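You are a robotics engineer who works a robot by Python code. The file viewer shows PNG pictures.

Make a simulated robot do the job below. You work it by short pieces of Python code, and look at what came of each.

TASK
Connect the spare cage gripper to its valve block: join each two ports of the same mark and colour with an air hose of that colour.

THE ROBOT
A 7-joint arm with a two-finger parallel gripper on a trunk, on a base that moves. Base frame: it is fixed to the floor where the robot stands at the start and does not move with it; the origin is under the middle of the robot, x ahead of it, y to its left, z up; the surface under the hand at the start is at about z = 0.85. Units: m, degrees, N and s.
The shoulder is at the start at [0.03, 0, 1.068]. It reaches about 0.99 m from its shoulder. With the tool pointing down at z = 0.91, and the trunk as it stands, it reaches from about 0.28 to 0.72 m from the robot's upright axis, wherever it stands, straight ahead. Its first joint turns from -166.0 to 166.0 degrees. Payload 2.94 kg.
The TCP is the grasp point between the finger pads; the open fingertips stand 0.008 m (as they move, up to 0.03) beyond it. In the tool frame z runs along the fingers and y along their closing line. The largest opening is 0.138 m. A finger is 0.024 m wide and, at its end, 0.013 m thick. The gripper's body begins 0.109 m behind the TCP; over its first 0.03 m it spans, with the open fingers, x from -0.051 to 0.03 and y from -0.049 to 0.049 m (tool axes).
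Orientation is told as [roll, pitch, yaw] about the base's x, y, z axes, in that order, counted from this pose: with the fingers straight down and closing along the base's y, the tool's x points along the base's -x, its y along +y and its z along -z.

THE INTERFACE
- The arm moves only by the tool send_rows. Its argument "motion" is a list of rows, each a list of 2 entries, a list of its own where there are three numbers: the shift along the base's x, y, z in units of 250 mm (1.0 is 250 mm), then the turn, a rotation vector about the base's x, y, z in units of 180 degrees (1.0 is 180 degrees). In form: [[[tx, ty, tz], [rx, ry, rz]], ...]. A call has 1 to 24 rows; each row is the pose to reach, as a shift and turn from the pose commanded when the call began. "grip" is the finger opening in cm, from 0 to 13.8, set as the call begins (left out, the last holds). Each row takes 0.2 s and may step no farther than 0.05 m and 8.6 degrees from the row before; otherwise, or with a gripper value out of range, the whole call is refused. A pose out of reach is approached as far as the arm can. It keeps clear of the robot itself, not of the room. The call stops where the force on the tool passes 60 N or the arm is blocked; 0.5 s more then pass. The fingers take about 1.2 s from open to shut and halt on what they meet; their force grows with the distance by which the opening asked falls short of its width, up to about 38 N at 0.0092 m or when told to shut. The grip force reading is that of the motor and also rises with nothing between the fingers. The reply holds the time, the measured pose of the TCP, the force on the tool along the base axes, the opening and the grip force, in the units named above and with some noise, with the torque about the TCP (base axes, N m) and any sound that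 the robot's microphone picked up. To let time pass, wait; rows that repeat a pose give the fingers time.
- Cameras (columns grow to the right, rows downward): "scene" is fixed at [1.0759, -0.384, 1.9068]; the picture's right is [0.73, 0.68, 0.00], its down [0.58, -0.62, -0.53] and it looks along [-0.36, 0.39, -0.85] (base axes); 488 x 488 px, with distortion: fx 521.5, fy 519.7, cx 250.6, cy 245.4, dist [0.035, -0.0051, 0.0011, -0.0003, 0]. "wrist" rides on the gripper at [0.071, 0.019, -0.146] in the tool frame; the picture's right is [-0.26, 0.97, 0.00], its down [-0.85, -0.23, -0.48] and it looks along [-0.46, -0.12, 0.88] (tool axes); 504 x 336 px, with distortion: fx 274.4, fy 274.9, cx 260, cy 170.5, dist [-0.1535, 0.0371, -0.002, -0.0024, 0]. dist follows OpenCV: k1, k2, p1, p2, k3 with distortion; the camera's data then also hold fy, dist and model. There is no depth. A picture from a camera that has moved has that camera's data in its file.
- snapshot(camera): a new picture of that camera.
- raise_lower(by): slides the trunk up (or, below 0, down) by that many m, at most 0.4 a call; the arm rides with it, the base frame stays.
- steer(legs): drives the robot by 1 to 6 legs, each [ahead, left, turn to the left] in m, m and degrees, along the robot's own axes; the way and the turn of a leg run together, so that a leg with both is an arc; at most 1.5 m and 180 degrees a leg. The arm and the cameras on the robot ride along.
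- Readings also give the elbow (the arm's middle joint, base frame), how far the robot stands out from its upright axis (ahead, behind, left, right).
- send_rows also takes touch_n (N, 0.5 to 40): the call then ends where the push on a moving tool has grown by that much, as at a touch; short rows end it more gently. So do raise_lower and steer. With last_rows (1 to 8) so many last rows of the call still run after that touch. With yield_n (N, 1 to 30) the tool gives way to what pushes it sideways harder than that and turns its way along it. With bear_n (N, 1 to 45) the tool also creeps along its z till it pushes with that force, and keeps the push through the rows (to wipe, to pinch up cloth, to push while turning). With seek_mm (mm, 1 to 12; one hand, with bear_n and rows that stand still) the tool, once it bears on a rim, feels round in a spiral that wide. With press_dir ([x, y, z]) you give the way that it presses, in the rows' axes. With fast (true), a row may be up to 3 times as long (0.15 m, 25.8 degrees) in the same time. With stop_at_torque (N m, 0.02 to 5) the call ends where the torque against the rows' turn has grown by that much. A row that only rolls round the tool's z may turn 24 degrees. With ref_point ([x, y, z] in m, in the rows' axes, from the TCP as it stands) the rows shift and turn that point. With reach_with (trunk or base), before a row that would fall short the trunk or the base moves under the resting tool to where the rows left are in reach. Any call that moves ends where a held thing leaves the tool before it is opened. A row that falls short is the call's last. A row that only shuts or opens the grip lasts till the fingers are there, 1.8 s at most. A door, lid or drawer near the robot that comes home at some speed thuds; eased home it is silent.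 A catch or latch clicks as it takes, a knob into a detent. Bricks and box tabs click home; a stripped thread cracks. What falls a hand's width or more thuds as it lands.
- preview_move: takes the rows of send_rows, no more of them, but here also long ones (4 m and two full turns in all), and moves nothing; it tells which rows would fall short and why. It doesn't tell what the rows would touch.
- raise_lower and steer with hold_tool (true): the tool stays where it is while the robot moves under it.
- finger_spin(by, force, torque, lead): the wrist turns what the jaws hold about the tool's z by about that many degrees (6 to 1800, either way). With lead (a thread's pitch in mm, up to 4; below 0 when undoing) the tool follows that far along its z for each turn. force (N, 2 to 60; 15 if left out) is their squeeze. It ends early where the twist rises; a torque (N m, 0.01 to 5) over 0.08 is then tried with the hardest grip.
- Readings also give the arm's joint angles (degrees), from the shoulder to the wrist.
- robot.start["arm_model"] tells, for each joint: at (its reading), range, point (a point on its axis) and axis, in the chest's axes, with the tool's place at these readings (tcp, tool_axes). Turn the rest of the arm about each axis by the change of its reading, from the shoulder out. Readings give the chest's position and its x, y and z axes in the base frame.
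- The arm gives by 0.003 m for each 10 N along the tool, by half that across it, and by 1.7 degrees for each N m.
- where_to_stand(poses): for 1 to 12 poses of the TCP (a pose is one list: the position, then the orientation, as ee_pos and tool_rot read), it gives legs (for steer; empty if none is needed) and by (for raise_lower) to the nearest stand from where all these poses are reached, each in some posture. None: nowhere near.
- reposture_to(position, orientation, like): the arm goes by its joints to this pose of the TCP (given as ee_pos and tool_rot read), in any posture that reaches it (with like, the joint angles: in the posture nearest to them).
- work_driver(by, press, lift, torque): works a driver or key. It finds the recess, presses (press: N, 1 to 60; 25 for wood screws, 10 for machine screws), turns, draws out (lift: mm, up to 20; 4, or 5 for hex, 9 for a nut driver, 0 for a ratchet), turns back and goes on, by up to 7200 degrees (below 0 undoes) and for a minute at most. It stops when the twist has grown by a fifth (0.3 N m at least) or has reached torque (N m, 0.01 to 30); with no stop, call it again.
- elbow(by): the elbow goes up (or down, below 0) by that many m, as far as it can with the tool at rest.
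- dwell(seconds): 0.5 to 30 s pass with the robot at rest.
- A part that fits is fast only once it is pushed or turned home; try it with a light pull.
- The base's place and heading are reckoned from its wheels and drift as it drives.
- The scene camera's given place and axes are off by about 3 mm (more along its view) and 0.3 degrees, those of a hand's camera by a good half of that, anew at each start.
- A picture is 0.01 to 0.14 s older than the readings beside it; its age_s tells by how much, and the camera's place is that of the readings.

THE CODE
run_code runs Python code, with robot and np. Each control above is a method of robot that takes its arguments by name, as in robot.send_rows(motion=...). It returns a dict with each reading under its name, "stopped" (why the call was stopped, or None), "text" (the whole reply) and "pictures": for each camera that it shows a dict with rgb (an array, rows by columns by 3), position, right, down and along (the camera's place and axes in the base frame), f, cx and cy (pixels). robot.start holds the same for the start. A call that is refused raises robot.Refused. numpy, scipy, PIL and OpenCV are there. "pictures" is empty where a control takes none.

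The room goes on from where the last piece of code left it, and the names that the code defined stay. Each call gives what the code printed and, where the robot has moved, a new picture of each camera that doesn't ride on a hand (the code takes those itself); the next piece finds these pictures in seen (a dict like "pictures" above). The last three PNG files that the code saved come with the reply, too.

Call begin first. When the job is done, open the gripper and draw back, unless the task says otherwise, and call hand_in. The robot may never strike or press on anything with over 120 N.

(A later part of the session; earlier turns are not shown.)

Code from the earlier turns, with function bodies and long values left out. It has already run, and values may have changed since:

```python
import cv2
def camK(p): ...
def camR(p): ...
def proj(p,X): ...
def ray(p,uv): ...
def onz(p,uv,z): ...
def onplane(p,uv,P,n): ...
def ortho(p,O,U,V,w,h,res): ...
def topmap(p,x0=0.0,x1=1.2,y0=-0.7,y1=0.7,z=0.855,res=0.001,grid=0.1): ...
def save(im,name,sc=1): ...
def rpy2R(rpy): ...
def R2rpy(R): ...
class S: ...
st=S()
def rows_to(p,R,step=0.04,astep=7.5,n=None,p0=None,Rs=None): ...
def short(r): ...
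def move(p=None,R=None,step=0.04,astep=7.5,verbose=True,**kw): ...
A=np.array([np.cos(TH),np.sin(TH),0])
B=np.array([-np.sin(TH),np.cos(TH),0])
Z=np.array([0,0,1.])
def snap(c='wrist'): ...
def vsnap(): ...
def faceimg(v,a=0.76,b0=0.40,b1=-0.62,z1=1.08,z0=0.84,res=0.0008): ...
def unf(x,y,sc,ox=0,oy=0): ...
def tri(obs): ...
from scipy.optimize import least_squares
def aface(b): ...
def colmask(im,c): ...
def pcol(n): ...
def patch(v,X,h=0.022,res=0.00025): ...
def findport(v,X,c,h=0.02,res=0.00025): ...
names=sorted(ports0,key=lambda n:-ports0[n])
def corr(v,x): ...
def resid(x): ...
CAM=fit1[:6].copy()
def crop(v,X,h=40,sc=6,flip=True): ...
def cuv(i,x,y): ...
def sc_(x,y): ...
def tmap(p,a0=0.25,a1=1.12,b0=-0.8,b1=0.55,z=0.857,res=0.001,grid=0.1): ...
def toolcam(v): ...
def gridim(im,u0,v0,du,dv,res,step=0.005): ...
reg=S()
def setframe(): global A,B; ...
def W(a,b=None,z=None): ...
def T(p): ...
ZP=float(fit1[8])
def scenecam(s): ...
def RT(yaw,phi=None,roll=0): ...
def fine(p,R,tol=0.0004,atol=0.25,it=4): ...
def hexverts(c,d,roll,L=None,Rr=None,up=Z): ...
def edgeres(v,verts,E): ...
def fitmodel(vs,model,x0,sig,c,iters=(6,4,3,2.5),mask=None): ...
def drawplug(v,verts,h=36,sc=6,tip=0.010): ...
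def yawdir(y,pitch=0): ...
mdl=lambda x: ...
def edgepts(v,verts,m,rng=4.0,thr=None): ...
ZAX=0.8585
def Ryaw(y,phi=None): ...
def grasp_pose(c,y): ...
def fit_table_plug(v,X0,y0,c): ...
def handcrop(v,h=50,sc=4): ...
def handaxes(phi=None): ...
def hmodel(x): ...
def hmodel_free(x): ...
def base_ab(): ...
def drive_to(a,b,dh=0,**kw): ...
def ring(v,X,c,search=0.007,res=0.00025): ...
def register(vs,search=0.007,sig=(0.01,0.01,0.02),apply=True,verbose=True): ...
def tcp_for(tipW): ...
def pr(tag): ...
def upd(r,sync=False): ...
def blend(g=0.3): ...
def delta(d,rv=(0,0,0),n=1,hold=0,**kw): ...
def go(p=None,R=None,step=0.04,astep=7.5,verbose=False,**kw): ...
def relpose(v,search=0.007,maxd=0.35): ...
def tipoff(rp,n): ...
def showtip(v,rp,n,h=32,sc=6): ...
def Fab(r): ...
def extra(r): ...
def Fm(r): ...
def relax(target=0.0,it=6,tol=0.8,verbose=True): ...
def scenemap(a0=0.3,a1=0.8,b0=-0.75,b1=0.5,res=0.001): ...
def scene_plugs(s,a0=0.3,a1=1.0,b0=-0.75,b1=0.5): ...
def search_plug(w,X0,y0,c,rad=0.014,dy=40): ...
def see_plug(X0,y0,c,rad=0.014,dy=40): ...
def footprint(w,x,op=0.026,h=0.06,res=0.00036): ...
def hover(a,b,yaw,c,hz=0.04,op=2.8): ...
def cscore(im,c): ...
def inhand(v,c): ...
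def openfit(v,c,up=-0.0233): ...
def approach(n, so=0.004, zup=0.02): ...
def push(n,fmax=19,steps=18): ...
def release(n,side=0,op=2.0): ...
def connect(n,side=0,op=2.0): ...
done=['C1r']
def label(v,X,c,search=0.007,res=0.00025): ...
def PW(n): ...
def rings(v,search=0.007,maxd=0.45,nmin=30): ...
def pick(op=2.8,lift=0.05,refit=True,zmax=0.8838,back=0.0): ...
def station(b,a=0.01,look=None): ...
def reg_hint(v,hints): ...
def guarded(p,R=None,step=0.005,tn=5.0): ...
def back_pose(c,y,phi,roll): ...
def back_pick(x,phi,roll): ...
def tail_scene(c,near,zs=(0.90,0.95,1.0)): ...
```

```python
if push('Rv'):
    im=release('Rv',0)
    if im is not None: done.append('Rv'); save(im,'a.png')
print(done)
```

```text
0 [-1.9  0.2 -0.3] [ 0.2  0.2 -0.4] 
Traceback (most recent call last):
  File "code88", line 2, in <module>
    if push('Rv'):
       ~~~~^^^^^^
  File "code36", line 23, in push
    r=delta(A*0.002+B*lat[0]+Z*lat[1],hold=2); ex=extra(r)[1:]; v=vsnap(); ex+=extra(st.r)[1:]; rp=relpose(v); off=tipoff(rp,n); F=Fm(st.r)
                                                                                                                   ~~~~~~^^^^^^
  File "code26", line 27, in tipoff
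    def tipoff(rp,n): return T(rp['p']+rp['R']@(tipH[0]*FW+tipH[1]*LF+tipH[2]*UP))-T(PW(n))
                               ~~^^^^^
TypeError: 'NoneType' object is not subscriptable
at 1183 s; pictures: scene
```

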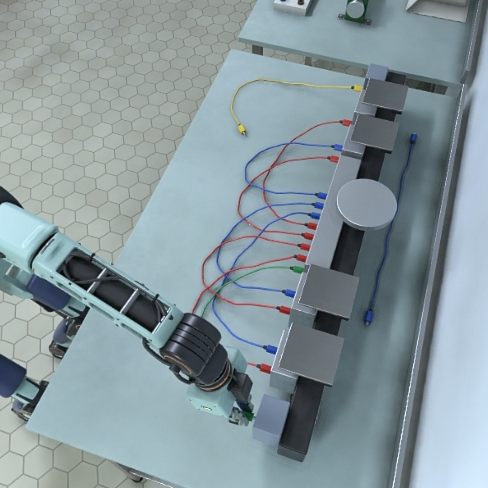

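```python
_relpose=relpose
def relpose(v,search=0.007,maxd=0.35):
    rp=_relpose(v,search,maxd)
    if rp is not None: return rp
    w=corr(v,CAM); ob=rings(w,search,maxd)
    if len(ob)<1: return None
    c0=st.rp['cam']
    def cam(x):
        u=dict(c0); u['rgb']=v['rgb']; u['position']=c0['position']+x[0]*A+x[1]*B+x[2]*Z
        R2=camR(w); u['right'],u['down'],u['along']=R2; return u
    fun=lambda x:np.r_[np.concatenate([(proj(cam(x),PW(n))[0]-o['uv'])/0.15 for n,o in ob.items()]),x[0]/0.01,x[1:]/0.0005]
    f=least_squares(fun,np.zeros(3),x_scale=0.001); u=cam(f.x)
    tc=toolcam(v); Rtool=camR(u).T@camR(tc); ptool=u['position']-Rtool@tc['position']
    return dict(p=ptool,R=Rtool,cam=u,names=list(ob),rms=np.float64(0),x=f.x)
v=vsnap(); rp=relpose(v); st.off=tipoff(rp,'Rv'); print(rp['names'],st.off,Fm(st.r))
if push('Rv'):
    im=release('Rv',0)
    if im is not None: done.append('Rv'); save(im,'a.png')
print(done)
```

```text
['L_C4r'] [ 0.0001 -0.0004 -0.0004] [-2.3742 -0.9755  0.06  ]
  0 [ 0.8 -0.5 -0.1] [-3.5 -1.  -0.6] 
  1 [ 1.9 -0.4 -0.5] [-5.5 -0.4  0.4] 
  2 [ 2.4 -0.5 -0.2] [-7.7 -0.3  0.8] 
  3 [ 3.2 -0.6 -0.2] [-10.7  -0.8   0.8] 
  4 [ 4.4 -0.2 -0.7] [-13.   -0.2   0.8] 
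  5 [ 8.2 -0.3 -0.6] [-10.   -0.2   0.6] ['heard: snap']
  6 [ 8.5 -0.2 -0.8] [-14.6   0.2   1.1] 
  7 [ 9.   0.  -1.1] [-17.7   1.2   1.4] 
  8 [ 9.8  0.5 -2.1] [-20.5   0.2   0.6] 
  9 [10.3  0.7 -2.9] [-25.9   1.6  -0. ] 
  10 [10.4  0.8 -3.2] [-28.8   0.9   1.4] 
pull [ 6.6 -1.4  1.1] [ 3.3 -1.3 -1.9]
!! not holding
['C1r', 'vr1', 'C2r', 'vr2', 'C4b', 'vb4', 'Pa', 'vb3', 'C3b', 'vr3', 'C3r', 'C2b', 'vb2', 'vr4', 'C4r', 'vR']
at 1202 s; pictures: scene
```

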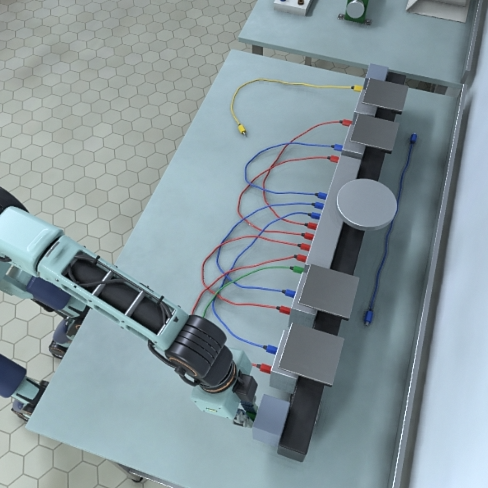

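```python
vp=st.v; relax(5.0,it=3,verbose=False); v=vsnap(); print(Fm(st.r))
save(np.hstack([crop(toolcam(w_),[-0.012,0,0.022],40,6)[0] for w_ in (vp,v)]),'a.png')
```

```text
[ 5.055  -0.1309 -0.85  ]
at 1203 s; pictures: scene, a.png
```

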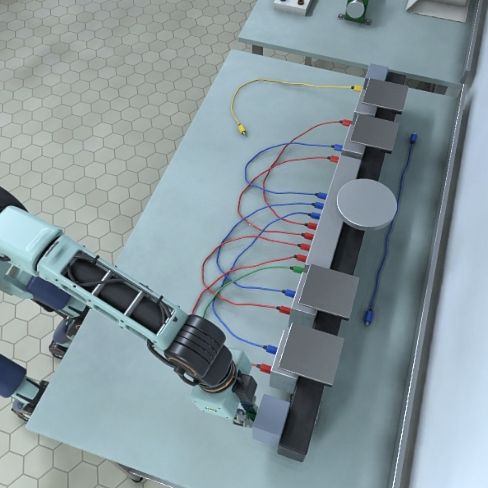

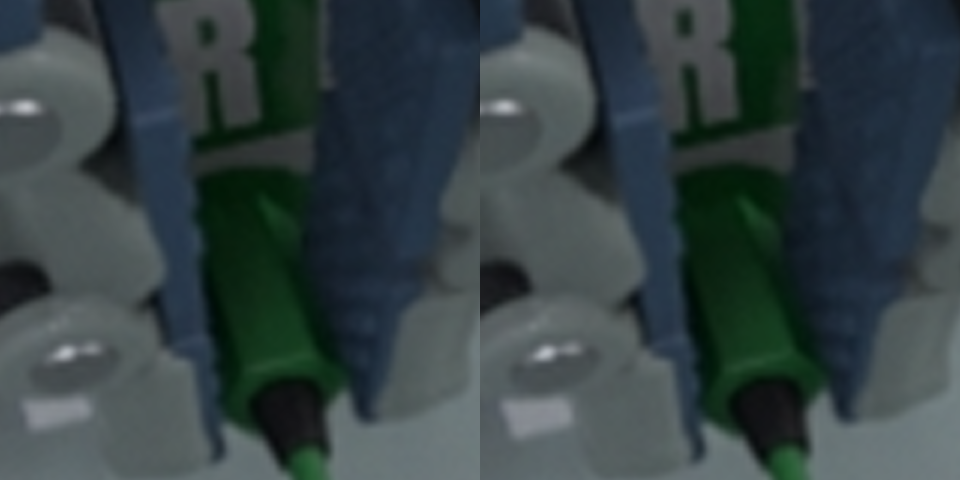

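```python
relax(0.0,it=4,tol=1.0,verbose=False)
r=delta([0,0,0],hold=3,grip=2.1); print(r['opening'],Fm(r))
r=delta(Z*0.024-A*0.006,n=8,touch_n=6); print(r['stopped'])
go(st.p+Z*0.02-A*0.045+B*0.004,grip=4.0); v=vsnap(); done.append('Rv')
save(np.hstack([v['rgb'][::-1,::-1],crop(corr(v,CAM),PW('Rv')-A*0.012,42,4)[0]]),'a.png')
go(W(0.55,-0.50,1.10),RT(0))
x_,y_,h=st.r['robot x, y, heading']
go(W(0.46,-0.455,1.25),RT(0),grip=2.8,verbose=True)
drive_to(-0.02,-1.10)
h=st.r['robot x, y, heading'][2]
drive_to(-0.02,-1.10,np.degrees(reg.th)+90-h)
drive_to(0.45,-1.10)
go(W(0.62,-0.50,1.03),RT(15),grip=9,verbose=True)
v=vsnap(); register([v],search=0.013); save(v['rgb'][::-1,::-1].copy(),'b.png')
```

```text
0.0205 [0.047  0.2406 0.18  ]
None
t=1212.3 p=[0.6064, -0.2282, 1.2519] rpy=[0.1, -14.8, 23.0] F=[0.2, -0.1, 0.1] open=0.0278 ff=0.1 q=[-19.0, -4.7, -17.2, 86.7, -1.7, 83.0, 1.5] stop=None
base (array([-0.0194, -1.097 ]), 22.7) stop None
base (array([-0.0167, -1.097 ]), 114.3) stop None
base (array([ 0.4508, -1.1002]), 114.2) stop None
t=1229.9 p=[0.7729, -0.2063, 1.031] rpy=[0.0, -14.7, 37.7] F=[0.9, -0.7, -0.3] open=0.0894 ff=0.0 q=[-6.0, 34.0, -28.5, 74.8, 3.1, 66.8, 58.3] stop=None
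reg ['L_vR', 'L_C4b', 'L_C4r', 'L_Rv'] da,db,dz mm [2.8 5.7 0.2] dth 0.3 rms px 0.05
at 1230 s; pictures: scene, a.png, b.png
```

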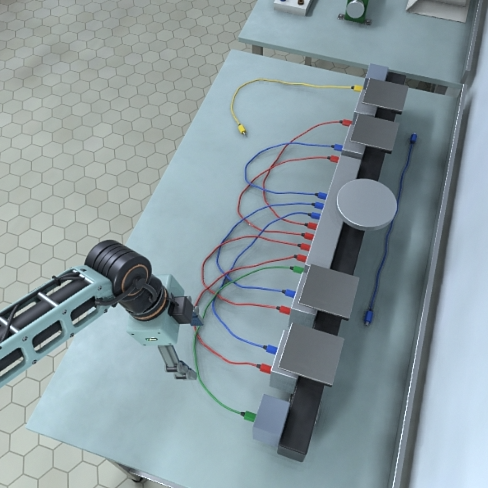

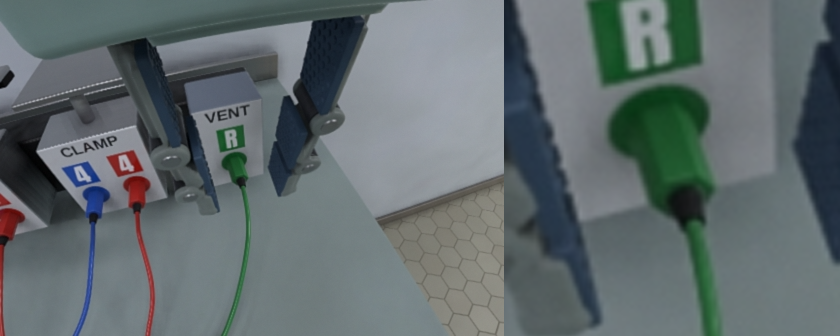

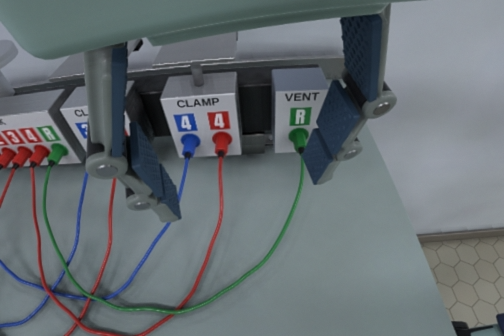

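```python
go(W(0.55,-0.60,1.17),RT(90,20),grip=2.8)
drive_to(0.705,-1.03)
go(W(0.925,-0.40,1.13),RT(90,24),step=0.02,verbose=True)
v=vsnap(); w=corr(v,CAM)
x,v,w,im=see_plug(W(0.924,-0.272,ZAX),reg.th+np.radians(-91),'b',dy=16)
im2=ortho(w,W(1.0,-0.2,1.026),-B,-A,0.36,0.24,0.0007).copy(); 
for a_ in (0.874,): cv2.line(im2,(0,int((1.0-a_)/0.0007)),(im2.shape[1],int((1.0-a_)/0.0007)),(255,255,0),1)
save(np.hstack([v['rgb'][::-1,::-1],im,im2[:336]]),'a.png')
p_,R_=back_pose(x[:3],x[3]+np.pi,24,7)
print(robot.preview_move(motion=rows_to(p_,R_,n=6))['text'])
```

```text
base (array([ 0.7099, -1.0319]), 114.2) stop None
t=1238.1 p=[1.0133, 0.0099, 1.1302] rpy=[-0.1, -23.9, 113.4] F=[-0.8, 0.3, -0.5] open=0.0273 ff=0.1 q=[12.7, 26.3, -19.4, 70.7, 21.5, 63.9, -33.7] stop=None
plug [ 0.9203 -0.2664  0.8585] yaw -90.3 score 56 rms 0.24 n 33
every row is in reach
at 1239 s; pictures: scene, a.png
```

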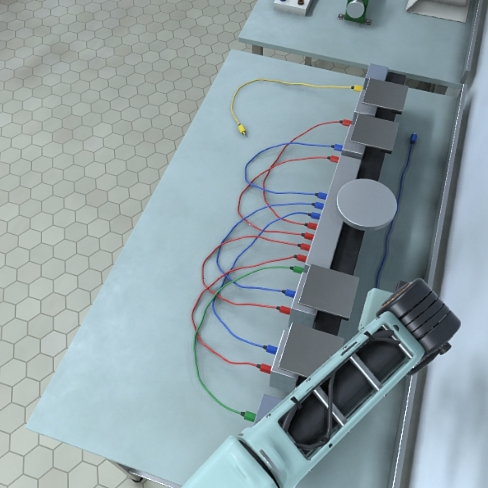

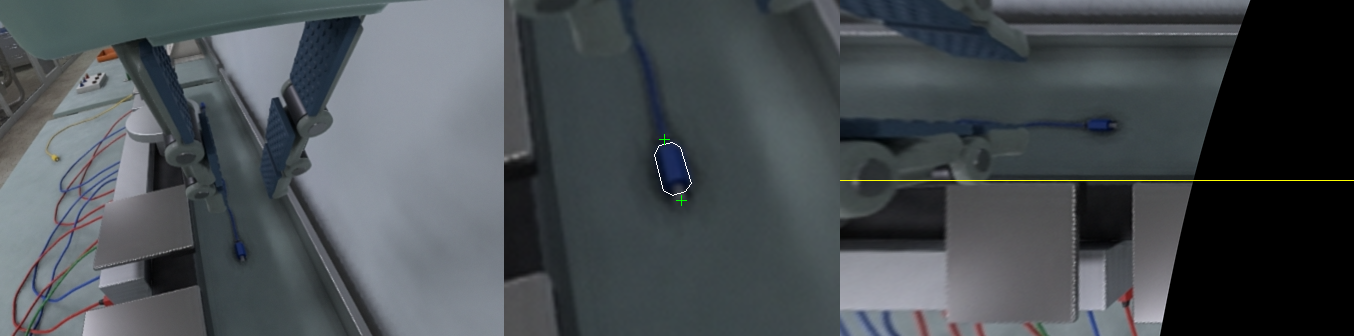

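```python
go(np.r_[(p_+A*0.010)[:2],1.10],R_,step=0.02,verbose=True); print(T(st.r['elbow']))
if guarded(p_+A*0.004+Z*0.04):
    print(short(st.r),T(st.r['elbow']))
    x,v,w,im=see_plug(x[:3],x[3],'b',rad=0.008,dy=8)
    save(np.hstack([v['rgb'][::-1,::-1],im]),'a.png')
```

```text
t=1241.0 p=[0.9752, 0.1188, 1.1021] rpy=[6.3, -24.1, 112.7] F=[0.0, 0.3, 0.1] open=0.0273 ff=0.0 q=[22.7, 61.9, -13.5, 10.7, 27.7, 87.8, -22.9] stop=None
[ 0.8371 -0.6944  1.2099]
t=1249.1 p=[0.969, 0.119, 0.9262] rpy=[6.3, -24.1, 112.7] F=[0.3, -0.4, -0.9] open=0.0273 ff=0.0 q=[17.1, 55.8, -14.9, 53.0, 33.3, 55.5, -38.3] stop=None [ 0.8007 -0.7015  1.2462]
plug [ 0.9213 -0.2655  0.8585] yaw -91.1 score 59 rms 0.35 n 76
at 1250 s; pictures: scene, a.png
```

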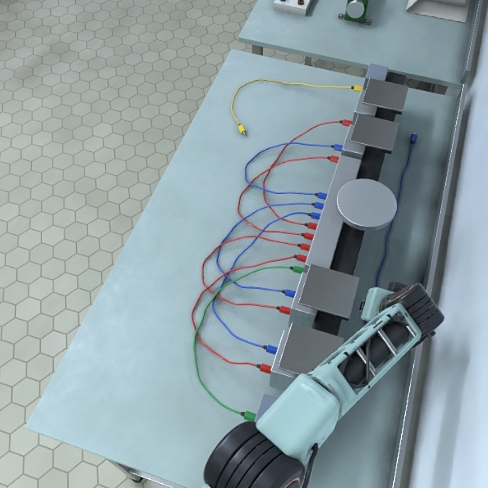

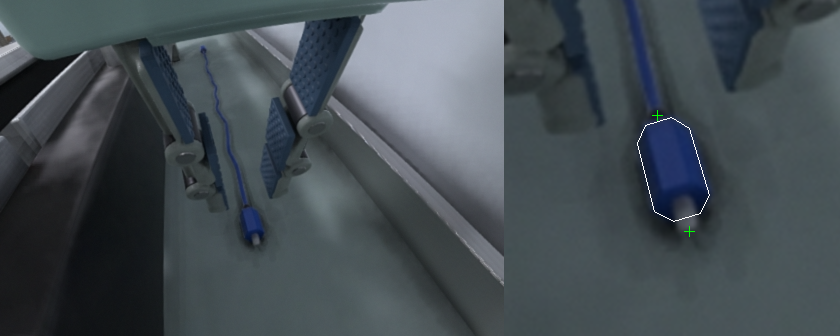

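```python
if back_pick(x,24,7):
    v=vsnap(); print(st.r['opening']); save(np.hstack([v['rgb'][::-1,::-1],crop(toolcam(v),[-0.003,0,0.025],42,4)[0]]),'a.png')
    if st.r['opening']>0.012:
        if guarded(W(0.942,-0.32,0.99),rpy2R([4,-24,np.degrees(reg.th)+90])):
            go(W(0.946,-0.40,1.10),step=0.015,verbose=True)
            go(W(0.948,-0.425,1.25),RT(90,25),step=0.015,verbose=True); print(T(st.r['elbow']))
```

```text
touch True z 0.8844 (planned 0.8841)
shut 0.016 37.7 [-0.  -0.1 -0.1]
0.016
t=1264.7 p=[1.036, 0.0167, 1.0977] rpy=[3.8, -24.0, 113.1] F=[0.0, 0.4, -0.6] open=0.0160 ff=37.8 q=[18.3, 29.5, -17.2, 70.8, 26.7, 63.8, -40.0] stop=None
t=1267.4 p=[1.0441, -0.0031, 1.25] rpy=[-0.1, -25.1, 113.1] F=[-0.2, -0.4, -0.5] open=0.0160 ff=37.9 q=[19.0, 26.8, -18.9, 50.1, 22.0, 82.9, -31.8] stop=None
[ 0.7715 -0.8229  1.3792]
at 1268 s; pictures: scene, a.png
```

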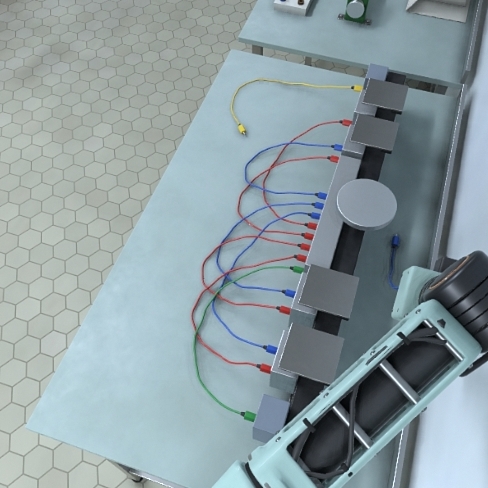

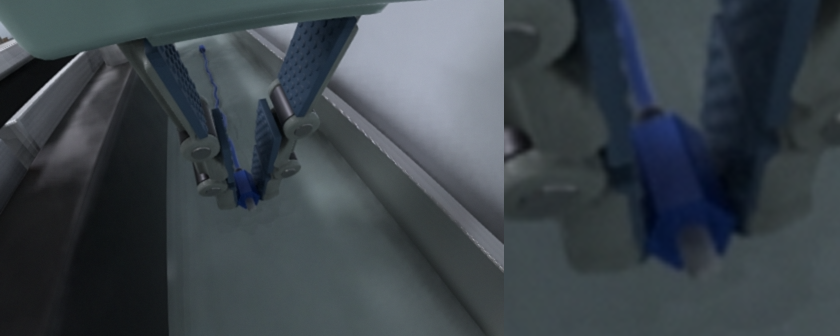

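```python
r=upd(robot.raise_lower(by=0.155),True); print(short(r))
go(W(0.945,-0.50,1.50),RT(90,40),step=0.008,verbose=True); print(T(st.r['elbow']))
upd(robot.dwell(seconds=2.0))
drive_to(0.70,-1.38); print(Fab(st.r),st.r['opening'])
upd(robot.dwell(seconds=1.5))
drive_to(0.0,-1.38)
drive_to(-0.01,-0.80)
drive_to(-0.005,-0.42)
print(T(st.mp),short(st.r))
print(robot.preview_move(motion=rows_to(W(0.435,-0.02,1.49),RT(90,40),n=8))['text'])
```

```text
t=1270.2 p=[1.0457, -0.0042, 1.4032] rpy=[0.0, -25.2, 113.2] F=[0.4, -0.5, -1.2] open=0.0160 ff=38.2 q=[17.5, 27.1, -21.8, 50.0, 23.7, 83.2, -32.5] stop=None
t=1273.9 p=[1.072, -0.0711, 1.5015] rpy=[-0.1, -39.8, 113.2] F=[-0.7, 0.1, -0.9] open=0.0160 ff=37.4 q=[19.4, 8.0, -21.8, 65.9, 27.7, 75.1, -38.6] stop=None
[ 0.7398 -0.9292  1.5769]
base (array([ 0.695 , -1.3816]), 114.3) stop None
[ 0.5373  0.7492 -0.5   ] 0.016
base (array([ 0.0024, -1.3818]), 114.3) stop None
base (array([-0.0128, -0.7968]), 114.2) stop None
base (array([-0.0062, -0.4199]), 114.0) stop None
[0.2355 0.1108 1.5018] t=1292.6 p=[0.18, 0.2103, 1.5018] rpy=[-0.1, -39.9, 113.1] F=[0.5, 0.1, 0.0] open=0.0160 ff=37.6 q=[19.4, 8.1, -21.8, 65.7, 27.8, 75.2, -38.6] stop=None
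every row is in reach
at 1293 s; pictures: scene
```

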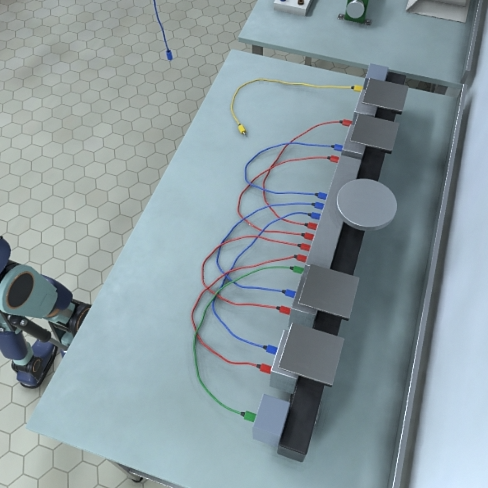

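```python
go(W(0.435,-0.02,1.49),RT(90,40),step=0.005,verbose=True)
upd(robot.dwell(seconds=25.0))
for k in range(5):
    print(tail_scene('b',W(0.435,0.04,0.95),zs=(0.92,0.95))); robot.dwell(seconds=0.5)
```

```text
t=1305.6 p=[0.4153, 0.17, 1.4903] rpy=[0.0, -39.8, 113.1] F=[0.9, -0.9, -0.3] open=0.0160 ff=38.4 q=[51.7, 23.6, -28.2, 47.6, 49.5, 95.4, -63.6] stop=None
(array([212.4, 129.9]), [array([0.428, 0.091, 0.92 ]), array([0.44 , 0.064, 0.95 ])])
(array([212.4, 129.9]), [array([0.428, 0.091, 0.92 ]), array([0.44 , 0.064, 0.95 ])])
(array([212.6, 129.4]), [array([0.428, 0.093, 0.92 ]), array([0.44 , 0.066, 0.95 ])])
(array([212.5, 129.4]), [array([0.428, 0.093, 0.92 ]), array([0.44 , 0.066, 0.95 ])])
(array([212.6, 129. ]), [array([0.427, 0.094, 0.92 ]), array([0.44 , 0.068, 0.95 ])])
at 1333 s; pictures: scene
```

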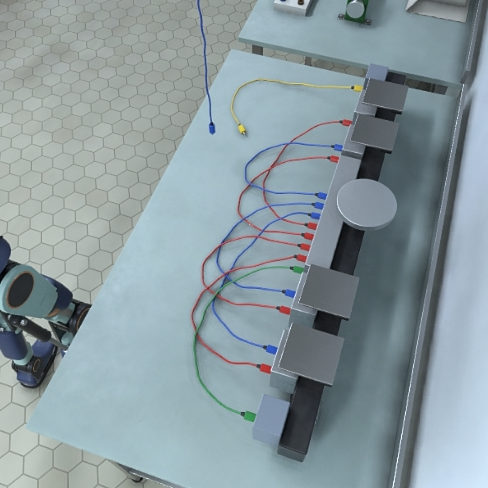

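```python
go(W(0.432,-0.02,1.44),step=0.006)
go(W(0.432,-0.12,1.40),RT(90,38),step=0.008)
go(W(0.43,-0.22,1.33),RT(90,35),step=0.01)
im,s=scenemap(); print(scene_plugs(s,a1=0.50))
go(W(0.43,-0.34,1.20),RT(90,30),step=0.012)
go(W(0.43,-0.44,1.05),RT(90,26),step=0.012,verbose=True)
im,s=scenemap(); print(scene_plugs(s,a1=0.52)); save(im,'a.png')
```

```text
[('b', 0.428, -0.023, 81), ('y', 0.474, 0.177, -50)]
t=1349.3 p=[0.5753, -0.2197, 1.0501] rpy=[-0.1, -26.4, 113.3] F=[0.5, 0.6, 1.1] open=0.0157 ff=37.9 q=[82.9, 34.0, -37.6, 108.0, 47.9, 67.6, -145.2] stop=None
[('b', 0.429, -0.026, 89), ('y', 0.474, 0.176, -56)]
at 1349 s; pictures: scene, a.png
```

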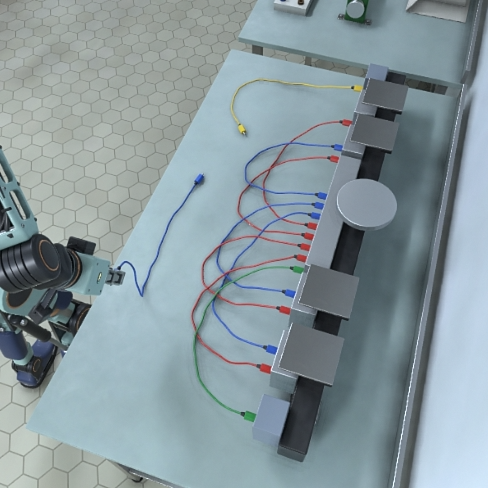

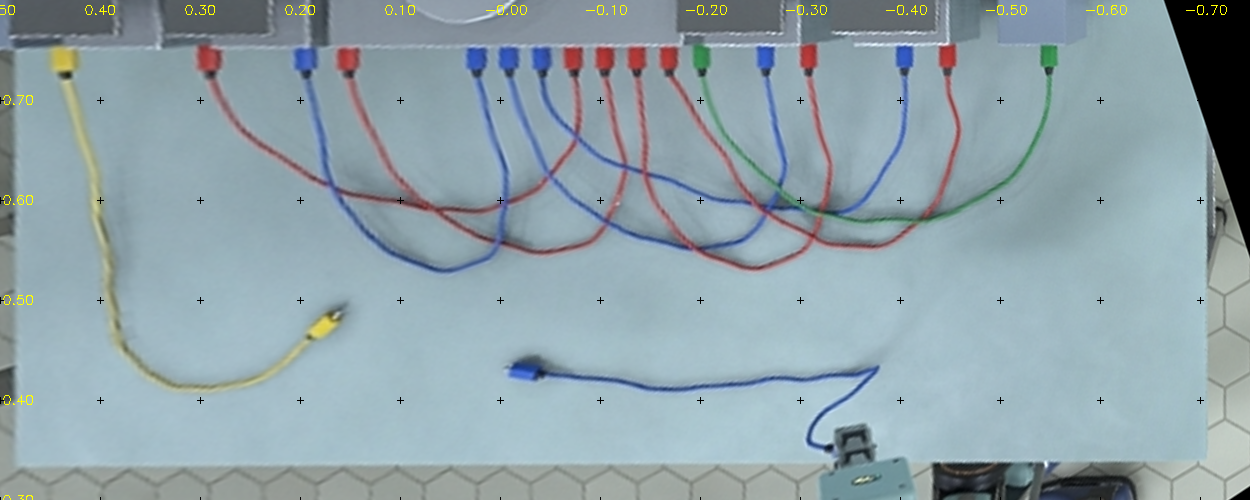

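```python
go(W(0.44,-0.55,0.98),RT(88,24),step=0.012,verbose=True)
go(W(0.445,-0.585,0.906),RT(88,24),step=0.012,verbose=True)
r=delta(-Z*0.03,n=20,touch_n=3.0); print(short(r))
delta(Z*0.001); delta([0,0,0],hold=3,grip=3.0); go(st.p+Z*0.05,step=0.01)
go(W(0.50,-0.40,1.20),RT(60,15),verbose=True)
r=upd(robot.raise_lower(by=-0.155),True); print(r['chest position'])
h=st.r['robot x, y, heading'][2]
drive_to(0.0,-0.42,np.degrees(reg.th)-h,hold_tool=True); print(short(st.r))
go(W(0.60,-0.36,1.03),RT(0),grip=8); v=vsnap(); register([v],search=0.013)
im,s=scenemap(); print(scene_plugs(s,a1=0.52))
```

```text
t=1351.8 p=[0.6278, -0.3181, 0.98] rpy=[0.0, -23.8, 111.0] F=[0.3, -0.5, -0.7] open=0.0157 ff=37.9 q=[96.1, 47.6, -36.7, 97.8, 50.8, 68.1, -154.2] stop=None
t=1353.6 p=[0.6456, -0.3473, 0.906] rpy=[0.0, -23.8, 111.0] F=[0.2, -0.6, -0.3] open=0.0157 ff=38.7 q=[102.2, 58.4, -33.6, 91.2, 54.9, 65.7, -159.0] stop=None
t=1357.4 p=[0.6467, -0.3476, 0.8843] rpy=[0.0, -23.7, 111.0] F=[0.3, 0.7, 0.5] open=0.0157 ff=37.6 q=[103.1, 60.7, -32.3, 90.4, 55.8, 64.1, -159.8] stop=stopped in row 16: the force on the tool changed by as much as was asked; the commanded pose now lies on the row's line, as far along as the tool got
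t=1362.9 p=[0.6245, -0.1546, 1.1983] rpy=[0.2, -15.0, 83.2] F=[-0.3, -0.1, -0.3] open=0.0306 ff=0.1 q=[59.7, 24.2, -52.4, 94.7, 36.1, 70.7, -90.5] stop=None
[0.1661, -0.3724, 1.0728]
base (array([-0.0053, -0.4247]), 23.8) stop None
t=1378.4 p=[0.6196, -0.1491, 1.044] rpy=[-0.1, -15.1, 84.1] F=[-0.3, 0.7, -1.3] open=0.0306 ff=0.0 q=[-6.9, 11.9, -13.3, 102.0, 19.0, 61.5, -74.8] stop=None
reg ['L_vr1', 'L_vr2', 'L_vr3', 'L_C3b', 'L_C3r', 'L_C4b', 'L_C4r'] da,db,dz mm [  1.6 -10.1  -0.1] dth -0.38 rms px 0.06
[('b', 0.444, -0.565, -86), ('b', 0.43, -0.013, 84), ('y', 0.475, 0.176, -52)]
at 1381 s; pictures: scene
```

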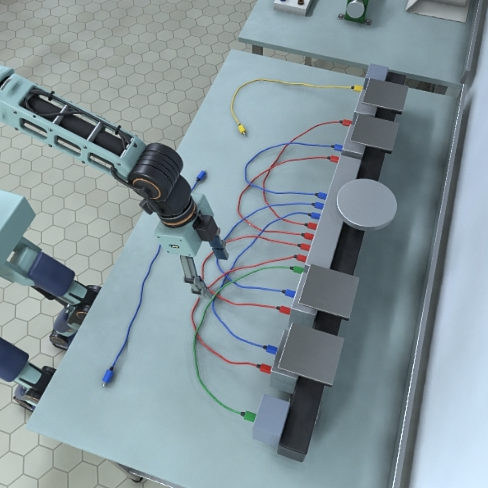

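```python
station(0.13)
go(W(0.46,0.0,1.02),RT(80))
save(hover(0.432,-0.014,84,'b'),'a.png')
```

```text
base (array([0.0157, 0.1274]), 23.4) stop None
reg ['L_Pa', 'L_C2b', 'L_C2r', 'vP', 'L_vP', 'L_vr1', 'L_vr2'] da,db,dz mm [-1.  -5.7 -0.6] dth -0.14 rms px 0.09
t=1392.3 p=[0.421, 0.1523, 0.9219] rpy=[-0.1, -15.1, 106.8] F=[-0.1, 0.0, -0.2] open=0.0281 ff=0.0 q=[21.8, 21.4, -11.6, 111.2, 21.4, 56.6, -129.5] stop=None
plug [ 0.4322 -0.0134  0.8585] yaw 78.6 score 69 rms 0.27 n 73
at 1393 s; pictures: scene, a.png
```

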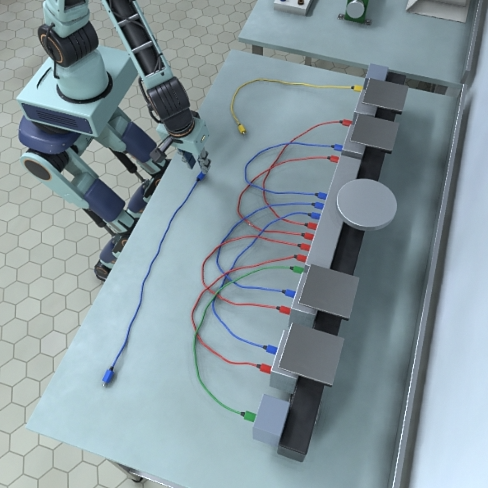

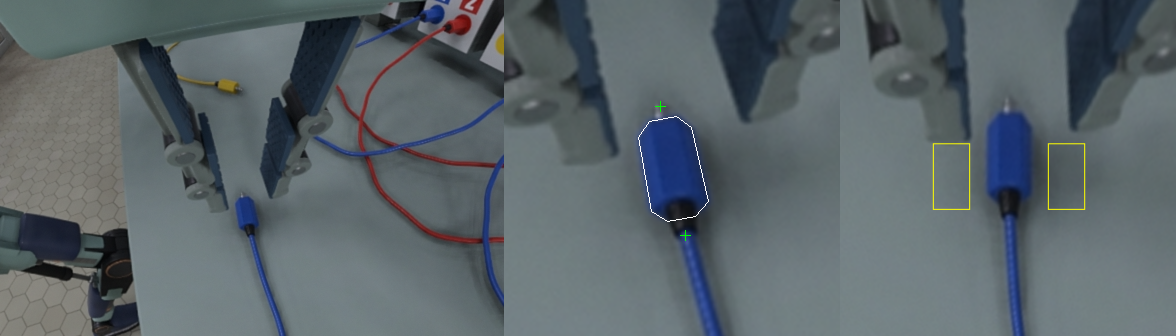

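```python
if pick():
    go(W(0.43,0.10,1.04),RT(85),step=0.02); go(W(0.44,0.30,1.15),RT(80),step=0.02,verbose=True)
    go(W(0.57,0.27,1.10),RT(40),step=0.02); go(W(0.665,0.26,1.02),RT(0),step=0.02,verbose=True)
    ok=connect('C1b',side=0.5); print(ok)
    im,s=scenemap(); L=[p_ for p_ in scene_plugs(s,a1=0.72)]; print(L); save(im,'p.png')
```

```text
plug [ 0.4318 -0.0143  0.8585] yaw 78.3 score 68 rms 0.27 n 78
touch True z 0.8808 [ 0.3 -0.4  0.9]
open fit [ 0.0113  0.0001 -0.0233  0.0026 -0.0003 -0.0448] 0.3 85
shut 0.0158 38.2 [-0.7  0.9  0.5]
inhand [ 0.0111 -0.0007 -0.0233  0.0062 -0.0015 -0.0175] 0.86 66 open 0.0158 [-0.   0.5 -0.2]
t=1405.7 p=[0.3025, 0.4546, 1.1493] rpy=[0.3, -15.3, 102.7] F=[1.0, 0.1, -0.1] open=0.0158 ff=38.1 q=[-7.0, 1.9, 6.5, 96.4, 14.2, 76.1, -68.6] stop=None
t=1409.8 p=[0.5275, 0.5033, 1.0194] rpy=[0.1, -15.1, 22.4] F=[-0.4, -0.5, -0.2] open=0.0158 ff=37.9 q=[-17.6, 32.6, -8.3, 75.3, 1.6, 57.6, 11.6] stop=None
reg ['L_Pa', 'L_C2b', 'L_C2r', 'vP', 'L_vP', 'vb1', 'L_vb1'] da,db,dz mm [-0.4  0.5 -0.3] dth 0.01 rms px 0.04
 off [-16.5   0.5  -0.2] 0.05 6 [-0.14  0.07  0.12] [-0.3 -0.  -0.1]
 off [-8.  -0.1 -0.1] 0.04 5 [-0.14  0.07  0.13] [-0. -0.  0.]
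 off [-3.7  0.2  0.5] 0.04 5 [-0.13  0.04  0.11] [-0.1 -0.1 -0.1]
  0 [-2.  -0.4  0.8] [-0.5 -1.3  0.1] 
  1 [-0.7 -0.4  0.7] [-2.8 -2.2  1.2] 
  2 [-0.1 -0.4  0.8] [-3.5 -0.6  0.6] 
  3 [ 1.1 -0.4  0.8] [-5.4 -0.7  0.8] 
  4 [ 1.9 -0.5  0.8] [-8.4 -0.4  2.2] 
  5 [ 2.5 -0.4  0.8] [-10.   -0.3   1.2] 
  6 [ 3.2 -0.4  0.7] [-12.6  -0.3   1.3] 
  7 [ 7.  -0.4  0.6] [-9.5 -0.6  1. ] ['heard: snap']
  8 [ 7.4 -0.4  0.5] [-13.4  -0.3   1.5] 
  9 [ 7.4 -0.3  0.5] [-16.2  -0.8   1.4] 
  10 [ 7.3 -0.4  0.4] [-21.   -0.6   0.3] 
pull [ 7.4 -0.4  0.6] [ 3.8  0.9 -0.7]
open 0.0198 0.0 [ 0.1 -0.3  0.1] []
lift None [-0.9 -0.7  0.6] []
True
[('b', 0.434, -0.124, -88), ('y', 0.474, 0.176, -53)]
at 1441 s; pictures: scene, a.png, p.png
```

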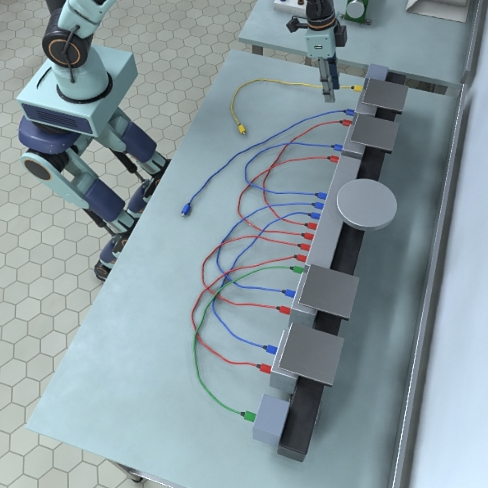

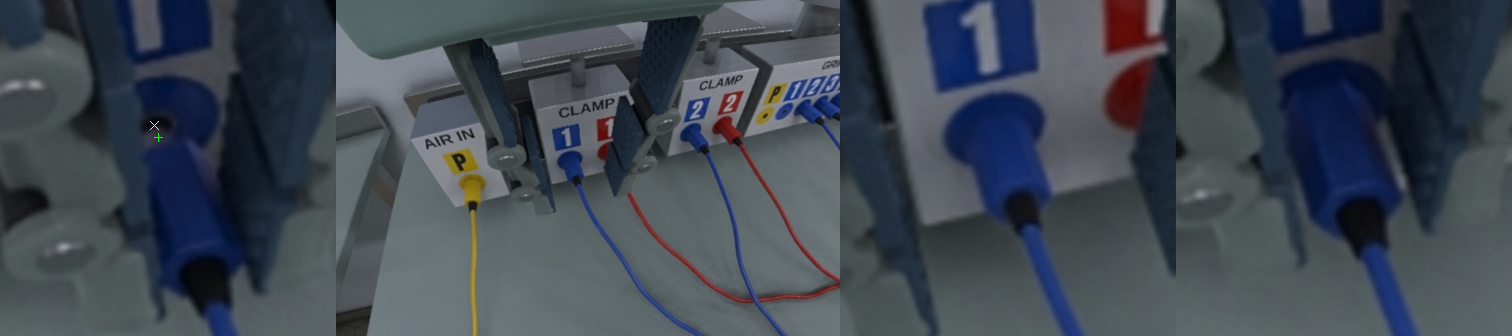

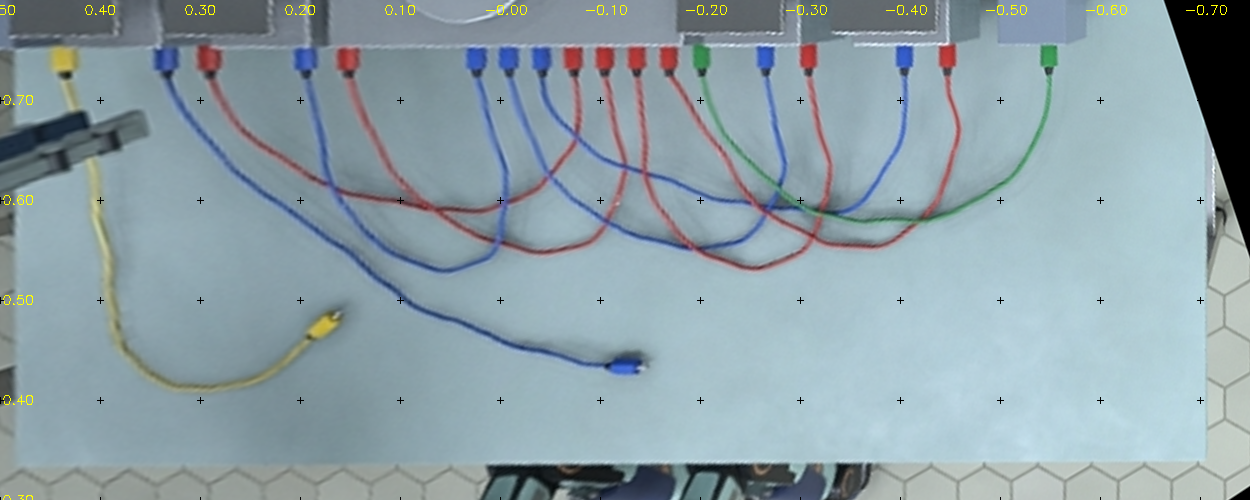

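```python
station(0.03)
go(W(0.45,-0.10,1.02),RT(-85))
save(hover(0.436,-0.125,-90,'b'),'a.png')
```

```text
base (array([0.0067, 0.0299]), 23.4) stop None
reg ['L_C1b', 'L_C1r', 'L_C2b', 'vP', 'L_vP', 'vb1', 'L_vb1', 'L_vb2', 'L_vr3', 'L_vr4'] da,db,dz mm [ 0.9 -0.5 -0.2] dth -0.1 rms px 0.06
t=1449.4 p=[0.4586, 0.0705, 0.9221] rpy=[0.0, -15.2, -67.5] F=[-0.1, 0.0, 1.0] open=0.0277 ff=0.0 q=[-12.9, 17.9, -27.6, 118.6, -9.9, 42.5, 84.7] stop=None
plug [ 0.4362 -0.1252  0.8585] yaw -91.9 score 64 rms 0.32 n 73
at 1450 s; pictures: scene, a.png
```

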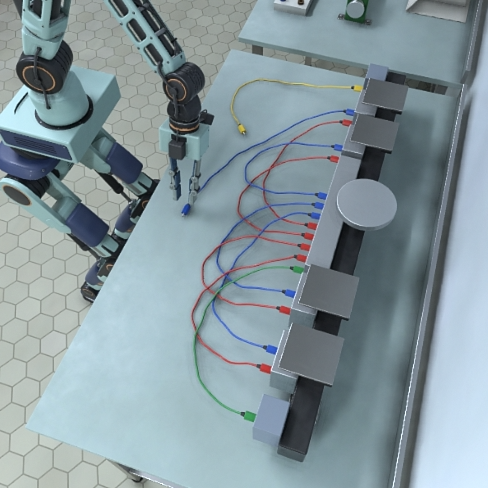

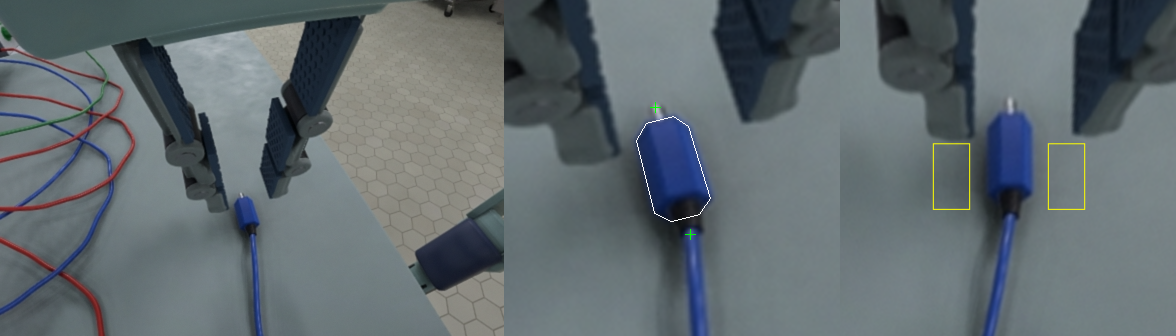

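```python
if pick():
    go(W(0.50,-0.08,1.02),RT(-65),step=0.02); go(W(0.60,-0.02,1.02),RT(-20),step=0.02); go(W(0.665,0.0,1.0),RT(0),step=0.02)
    ok=connect('vb1',side=1); print(ok)
    if ok:
        go(W(0.50,0.16,1.03),RT(-45))
        save(hover(0.476,0.176,-53,'y'),'p.png')
```

```text
plug [ 0.4355 -0.1262  0.8585] yaw -92.0 score 57 rms 0.31 n 80
touch True z 0.8821 [ 0.4 -0.1  0.3]
open fit [ 0.0094  0.0009 -0.0233 -0.0025  0.0005 -0.0694] 0.39 86
open fit [ 0.0113  0.0003 -0.0233 -0.0042  0.0012 -0.0653] 0.41 85
shut 0.0159 37.6 [-0.1 -0.1 -0.1]
inhand [ 0.0108 -0.001  -0.0233 -0.0334 -0.001  -0.0386] 0.83 62 open 0.0159 [-0.3 -0.3  0.1]
reg ['L_C2b', 'L_C2r', 'L_vr1', 'L_vr2', 'L_vr3', 'L_vr4', 'L_vR'] da,db,dz mm [-0.6  1.5 -0.8] dth -0.02 rms px 0.04
 off [-15.9   1.6  -1. ] 0.1 8 [0.28 0.17 0.23] [-0.3  0.1 -0.4]
 off [-8.1 -0.  -0.1] 0.1 7 [0.25 0.24 0.25] [-0.2  0.3 -0.3]
 off [-3.8 -0.7 -0.1] 0.11 7 [0.23 0.25 0.23] [-0.1 -0.2 -0.3]
 off [-4.   0.3 -0.2] 0.1 7 [0.23 0.29 0.24] [ 0.1 -0.  -0.3]
  0 [-1.8 -0.3  0.4] [ 0.1 -0.1 -0.1] 
  1 [-0.5 -0.1  0.2] [-1.3 -1.1 -0.5] 
  2 [ 0.4 -0.1  0.3] [-3.8 -0.2  0.2] 
  3 [ 1.5 -0.1  0.3] [-6.3 -0.4 -0.1] 
  4 [ 2.4 -0.1  0.3] [-7.6 -0.6  0.4] 
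  5 [ 3.3 -0.2  0.3] [-10.9  -0.1   0.4] 
  6 [ 4.  -0.1  0.2] [-13.2  -0.    1.2] 
  7 [ 7.6 -0.1  0.2] [-9.5 -1.5  0.6] ['heard: snap']
  8 [ 7.9 -0.1  0.1] [-11.5  -0.5   0.4] 
  9 [ 8.  -0.1  0.1] [-16.9  -0.2   0.8] 
  10 [ 8.1 -0.1 -0.2] [-21.5  -0.3   1.6] 
pull [ 8.1 -0.1 -0.1] [ 3.8  0.2 -1.4]
open 0.0194 0.2 [-0.1 -0.1  0.1] []
lift None [-0.8 -0.  -0.1] []
True
t=1500.6 p=[0.3747, 0.3618, 0.9213] rpy=[-0.2, -15.0, -30.1] F=[-0.6, 0.0, -0.2] open=0.0276 ff=0.1 q=[-38.7, 21.7, -13.1, 110.8, -13.9, 46.4, 89.5] stop=None
plug [0.4802 0.1742 0.8585] yaw -51.1 score 65 rms 0.81 n 73
at 1501 s; pictures: scene, a.png, p.png
```

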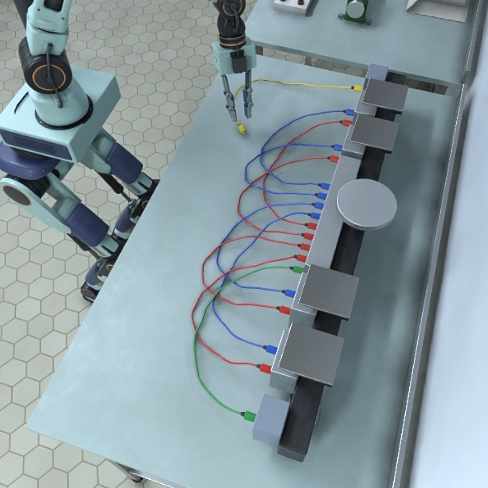

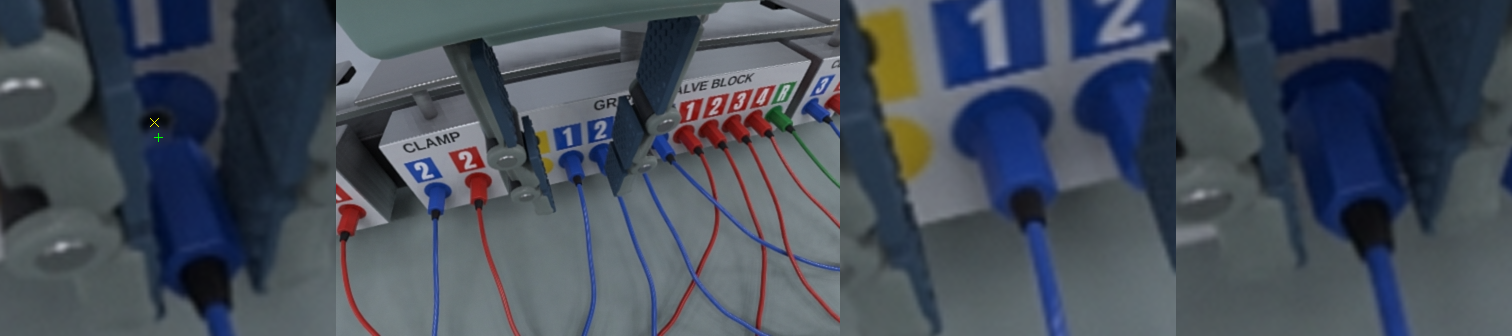

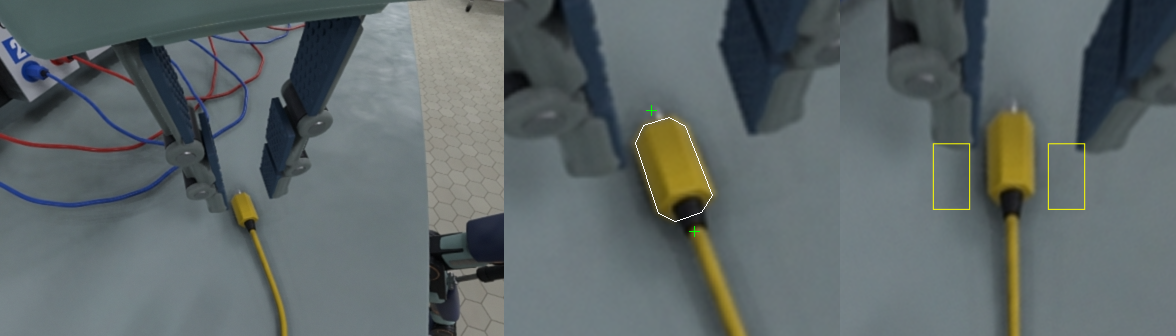

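```python
if pick():
    go(W(0.52,0.12,1.03),RT(-40),step=0.02); go(W(0.60,0.05,1.03),RT(-15),step=0.02); go(W(0.665,0.031,1.0),RT(0),step=0.02)
    ok=connect('vP',side=1); print(ok,len(done),sorted(set(names)-set(done)))
```

```text
plug [0.4796 0.1739 0.8585] yaw -50.6 score 65 rms 0.95 n 79
touch True z 0.8822 [-0.1  0.4  0.2]
open fit [ 0.0102  0.0006 -0.0233 -0.0395  0.0034 -0.0454] 0.88 85
shut 0.0159 37.8 [-0.7 -0.4 -0.1]
inhand [ 0.01   -0.0008 -0.0233 -0.0632 -0.0028 -0.4896] 0.89 79 open 0.0159 [-0.1  0.4  0. ]
reg ['L_C2b', 'L_C2r', 'L_vb4', 'L_vr1', 'L_vr2', 'L_vr3', 'L_vr4', 'L_vR'] da,db,dz mm [ 0.2 -1.9 -0.3] dth -0.06 rms px 0.08
 off [-15.4  -0.7  -0.6] 0.09 7 [ 0.17  0.19 -0.17] [-0.1 -0.2  0.2]
 off [-8.4  0.  -0.1] 0.08 7 [ 0.21  0.12 -0.15] [ 0.3  0.  -0.2]
 off [-4.   0.2  0.2] 0.09 7 [ 0.19  0.14 -0.17] [-0.4  0.3  0.3]
  0 [-1.8 -0.1  0.2] [-0.1 -0.2  0. ] 
  1 [-0.6 -0.1  0.3] [-1.7 -1.3  0.2] 
  2 [ 0.6 -0.1  0.3] [-4.  -1.7  1.3] 
  3 [ 1.3 -0.1  0.3] [-5.8 -1.3  1. ] 
  4 [ 2.4 -0.1  0.3] [-7.9  0.1  0.2] 
  5 [ 3.2 -0.1  0.3] [-10.7  -0.6   1. ] 
  6 [ 5.9 -0.2  0.2] [-10.    0.1   0.5] 
  7 [ 7.6 -0.1  0.2] [-9.7 -0.2  0.6] ['heard: snap']
  8 [ 7.8 -0.1  0.2] [-14.5   0.6   0.6] 
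  9 [ 7.9 -0.1  0.1] [-18.2  -0.    0.9] 
  10 [ 8.  -0.2 -0.4] [-21.4   0.3   0.9] 
pull [ 7.9 -0.2 -0.1] [ 2.3  0.5 -1.8]
open 0.0197 0.1 [0.  0.2 0.1] []
lift None [-0.   0.4  0. ] []
True 20 []
at 1547 s; pictures: scene, p.png, a.png
```

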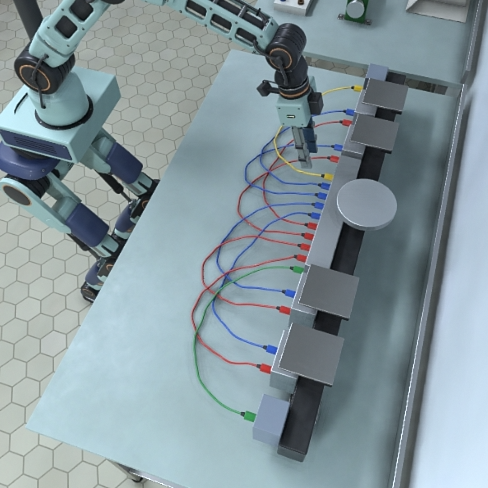

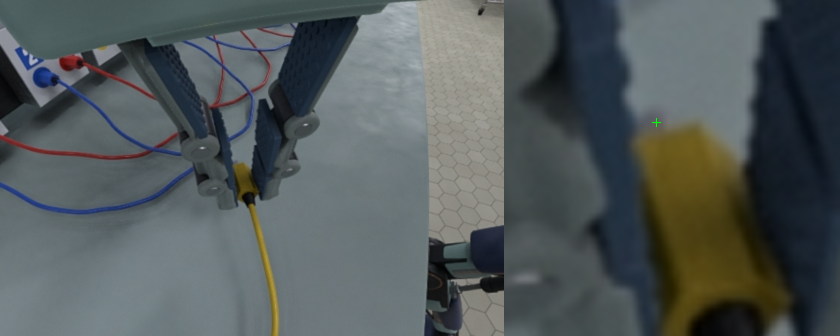

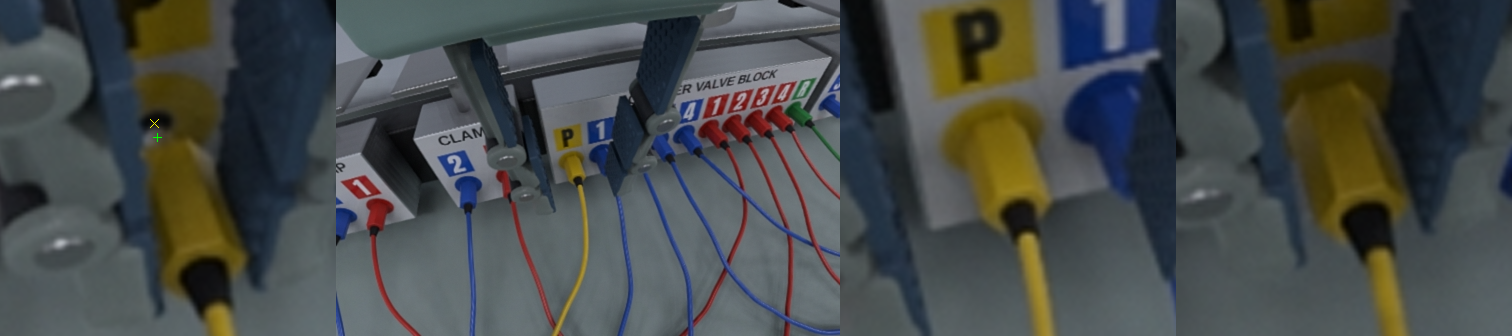

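```python
fv=[]
go(W(0.60,0.03,1.06),RT(0,20),grip=13.8)
for b in (0.24,-0.10,-0.40):
    go(W(0.58,b,1.05),RT(10,20)); fv.append(vsnap()['rgb'][::-1,::-1])
save(np.hstack(fv),'a.png')
go(W(0.40,0.10,1.25),RT(0,10),verbose=True)
upd(robot.dwell(seconds=3.0)); print(extra(st.r))
ss=[snap('scene') for k in range(4)]; s=scenecam(ss[0]); s['rgb']=np.mean([q['rgb'] for q in ss],0).astype(np.uint8); s['position']=s['position']+0.006*A
top=np.vstack([ortho(s,W(0.78,b0,ZP),-B,-A,0.5,0.085,0.00035) for b0 in (0.39,-0.10)])
save(top,'b.png'); save(tmap(s,0.45,1.05,-0.72,0.5,ZP,0.001),'c.png')
```

```text
t=1559.9 p=[0.3437, 0.2558, 1.251] rpy=[-0.3, -10.1, 22.2] F=[-0.4, -0.2, 0.1] open=0.1378 ff=0.0 q=[-24.4, -8.3, -10.4, 89.3, -4.4, 89.2, 14.8] stop=None
['mean force: [0.02, -0.08, -0.01]']
at 1563 s; pictures: scene, a.png, b.png, c.png
```

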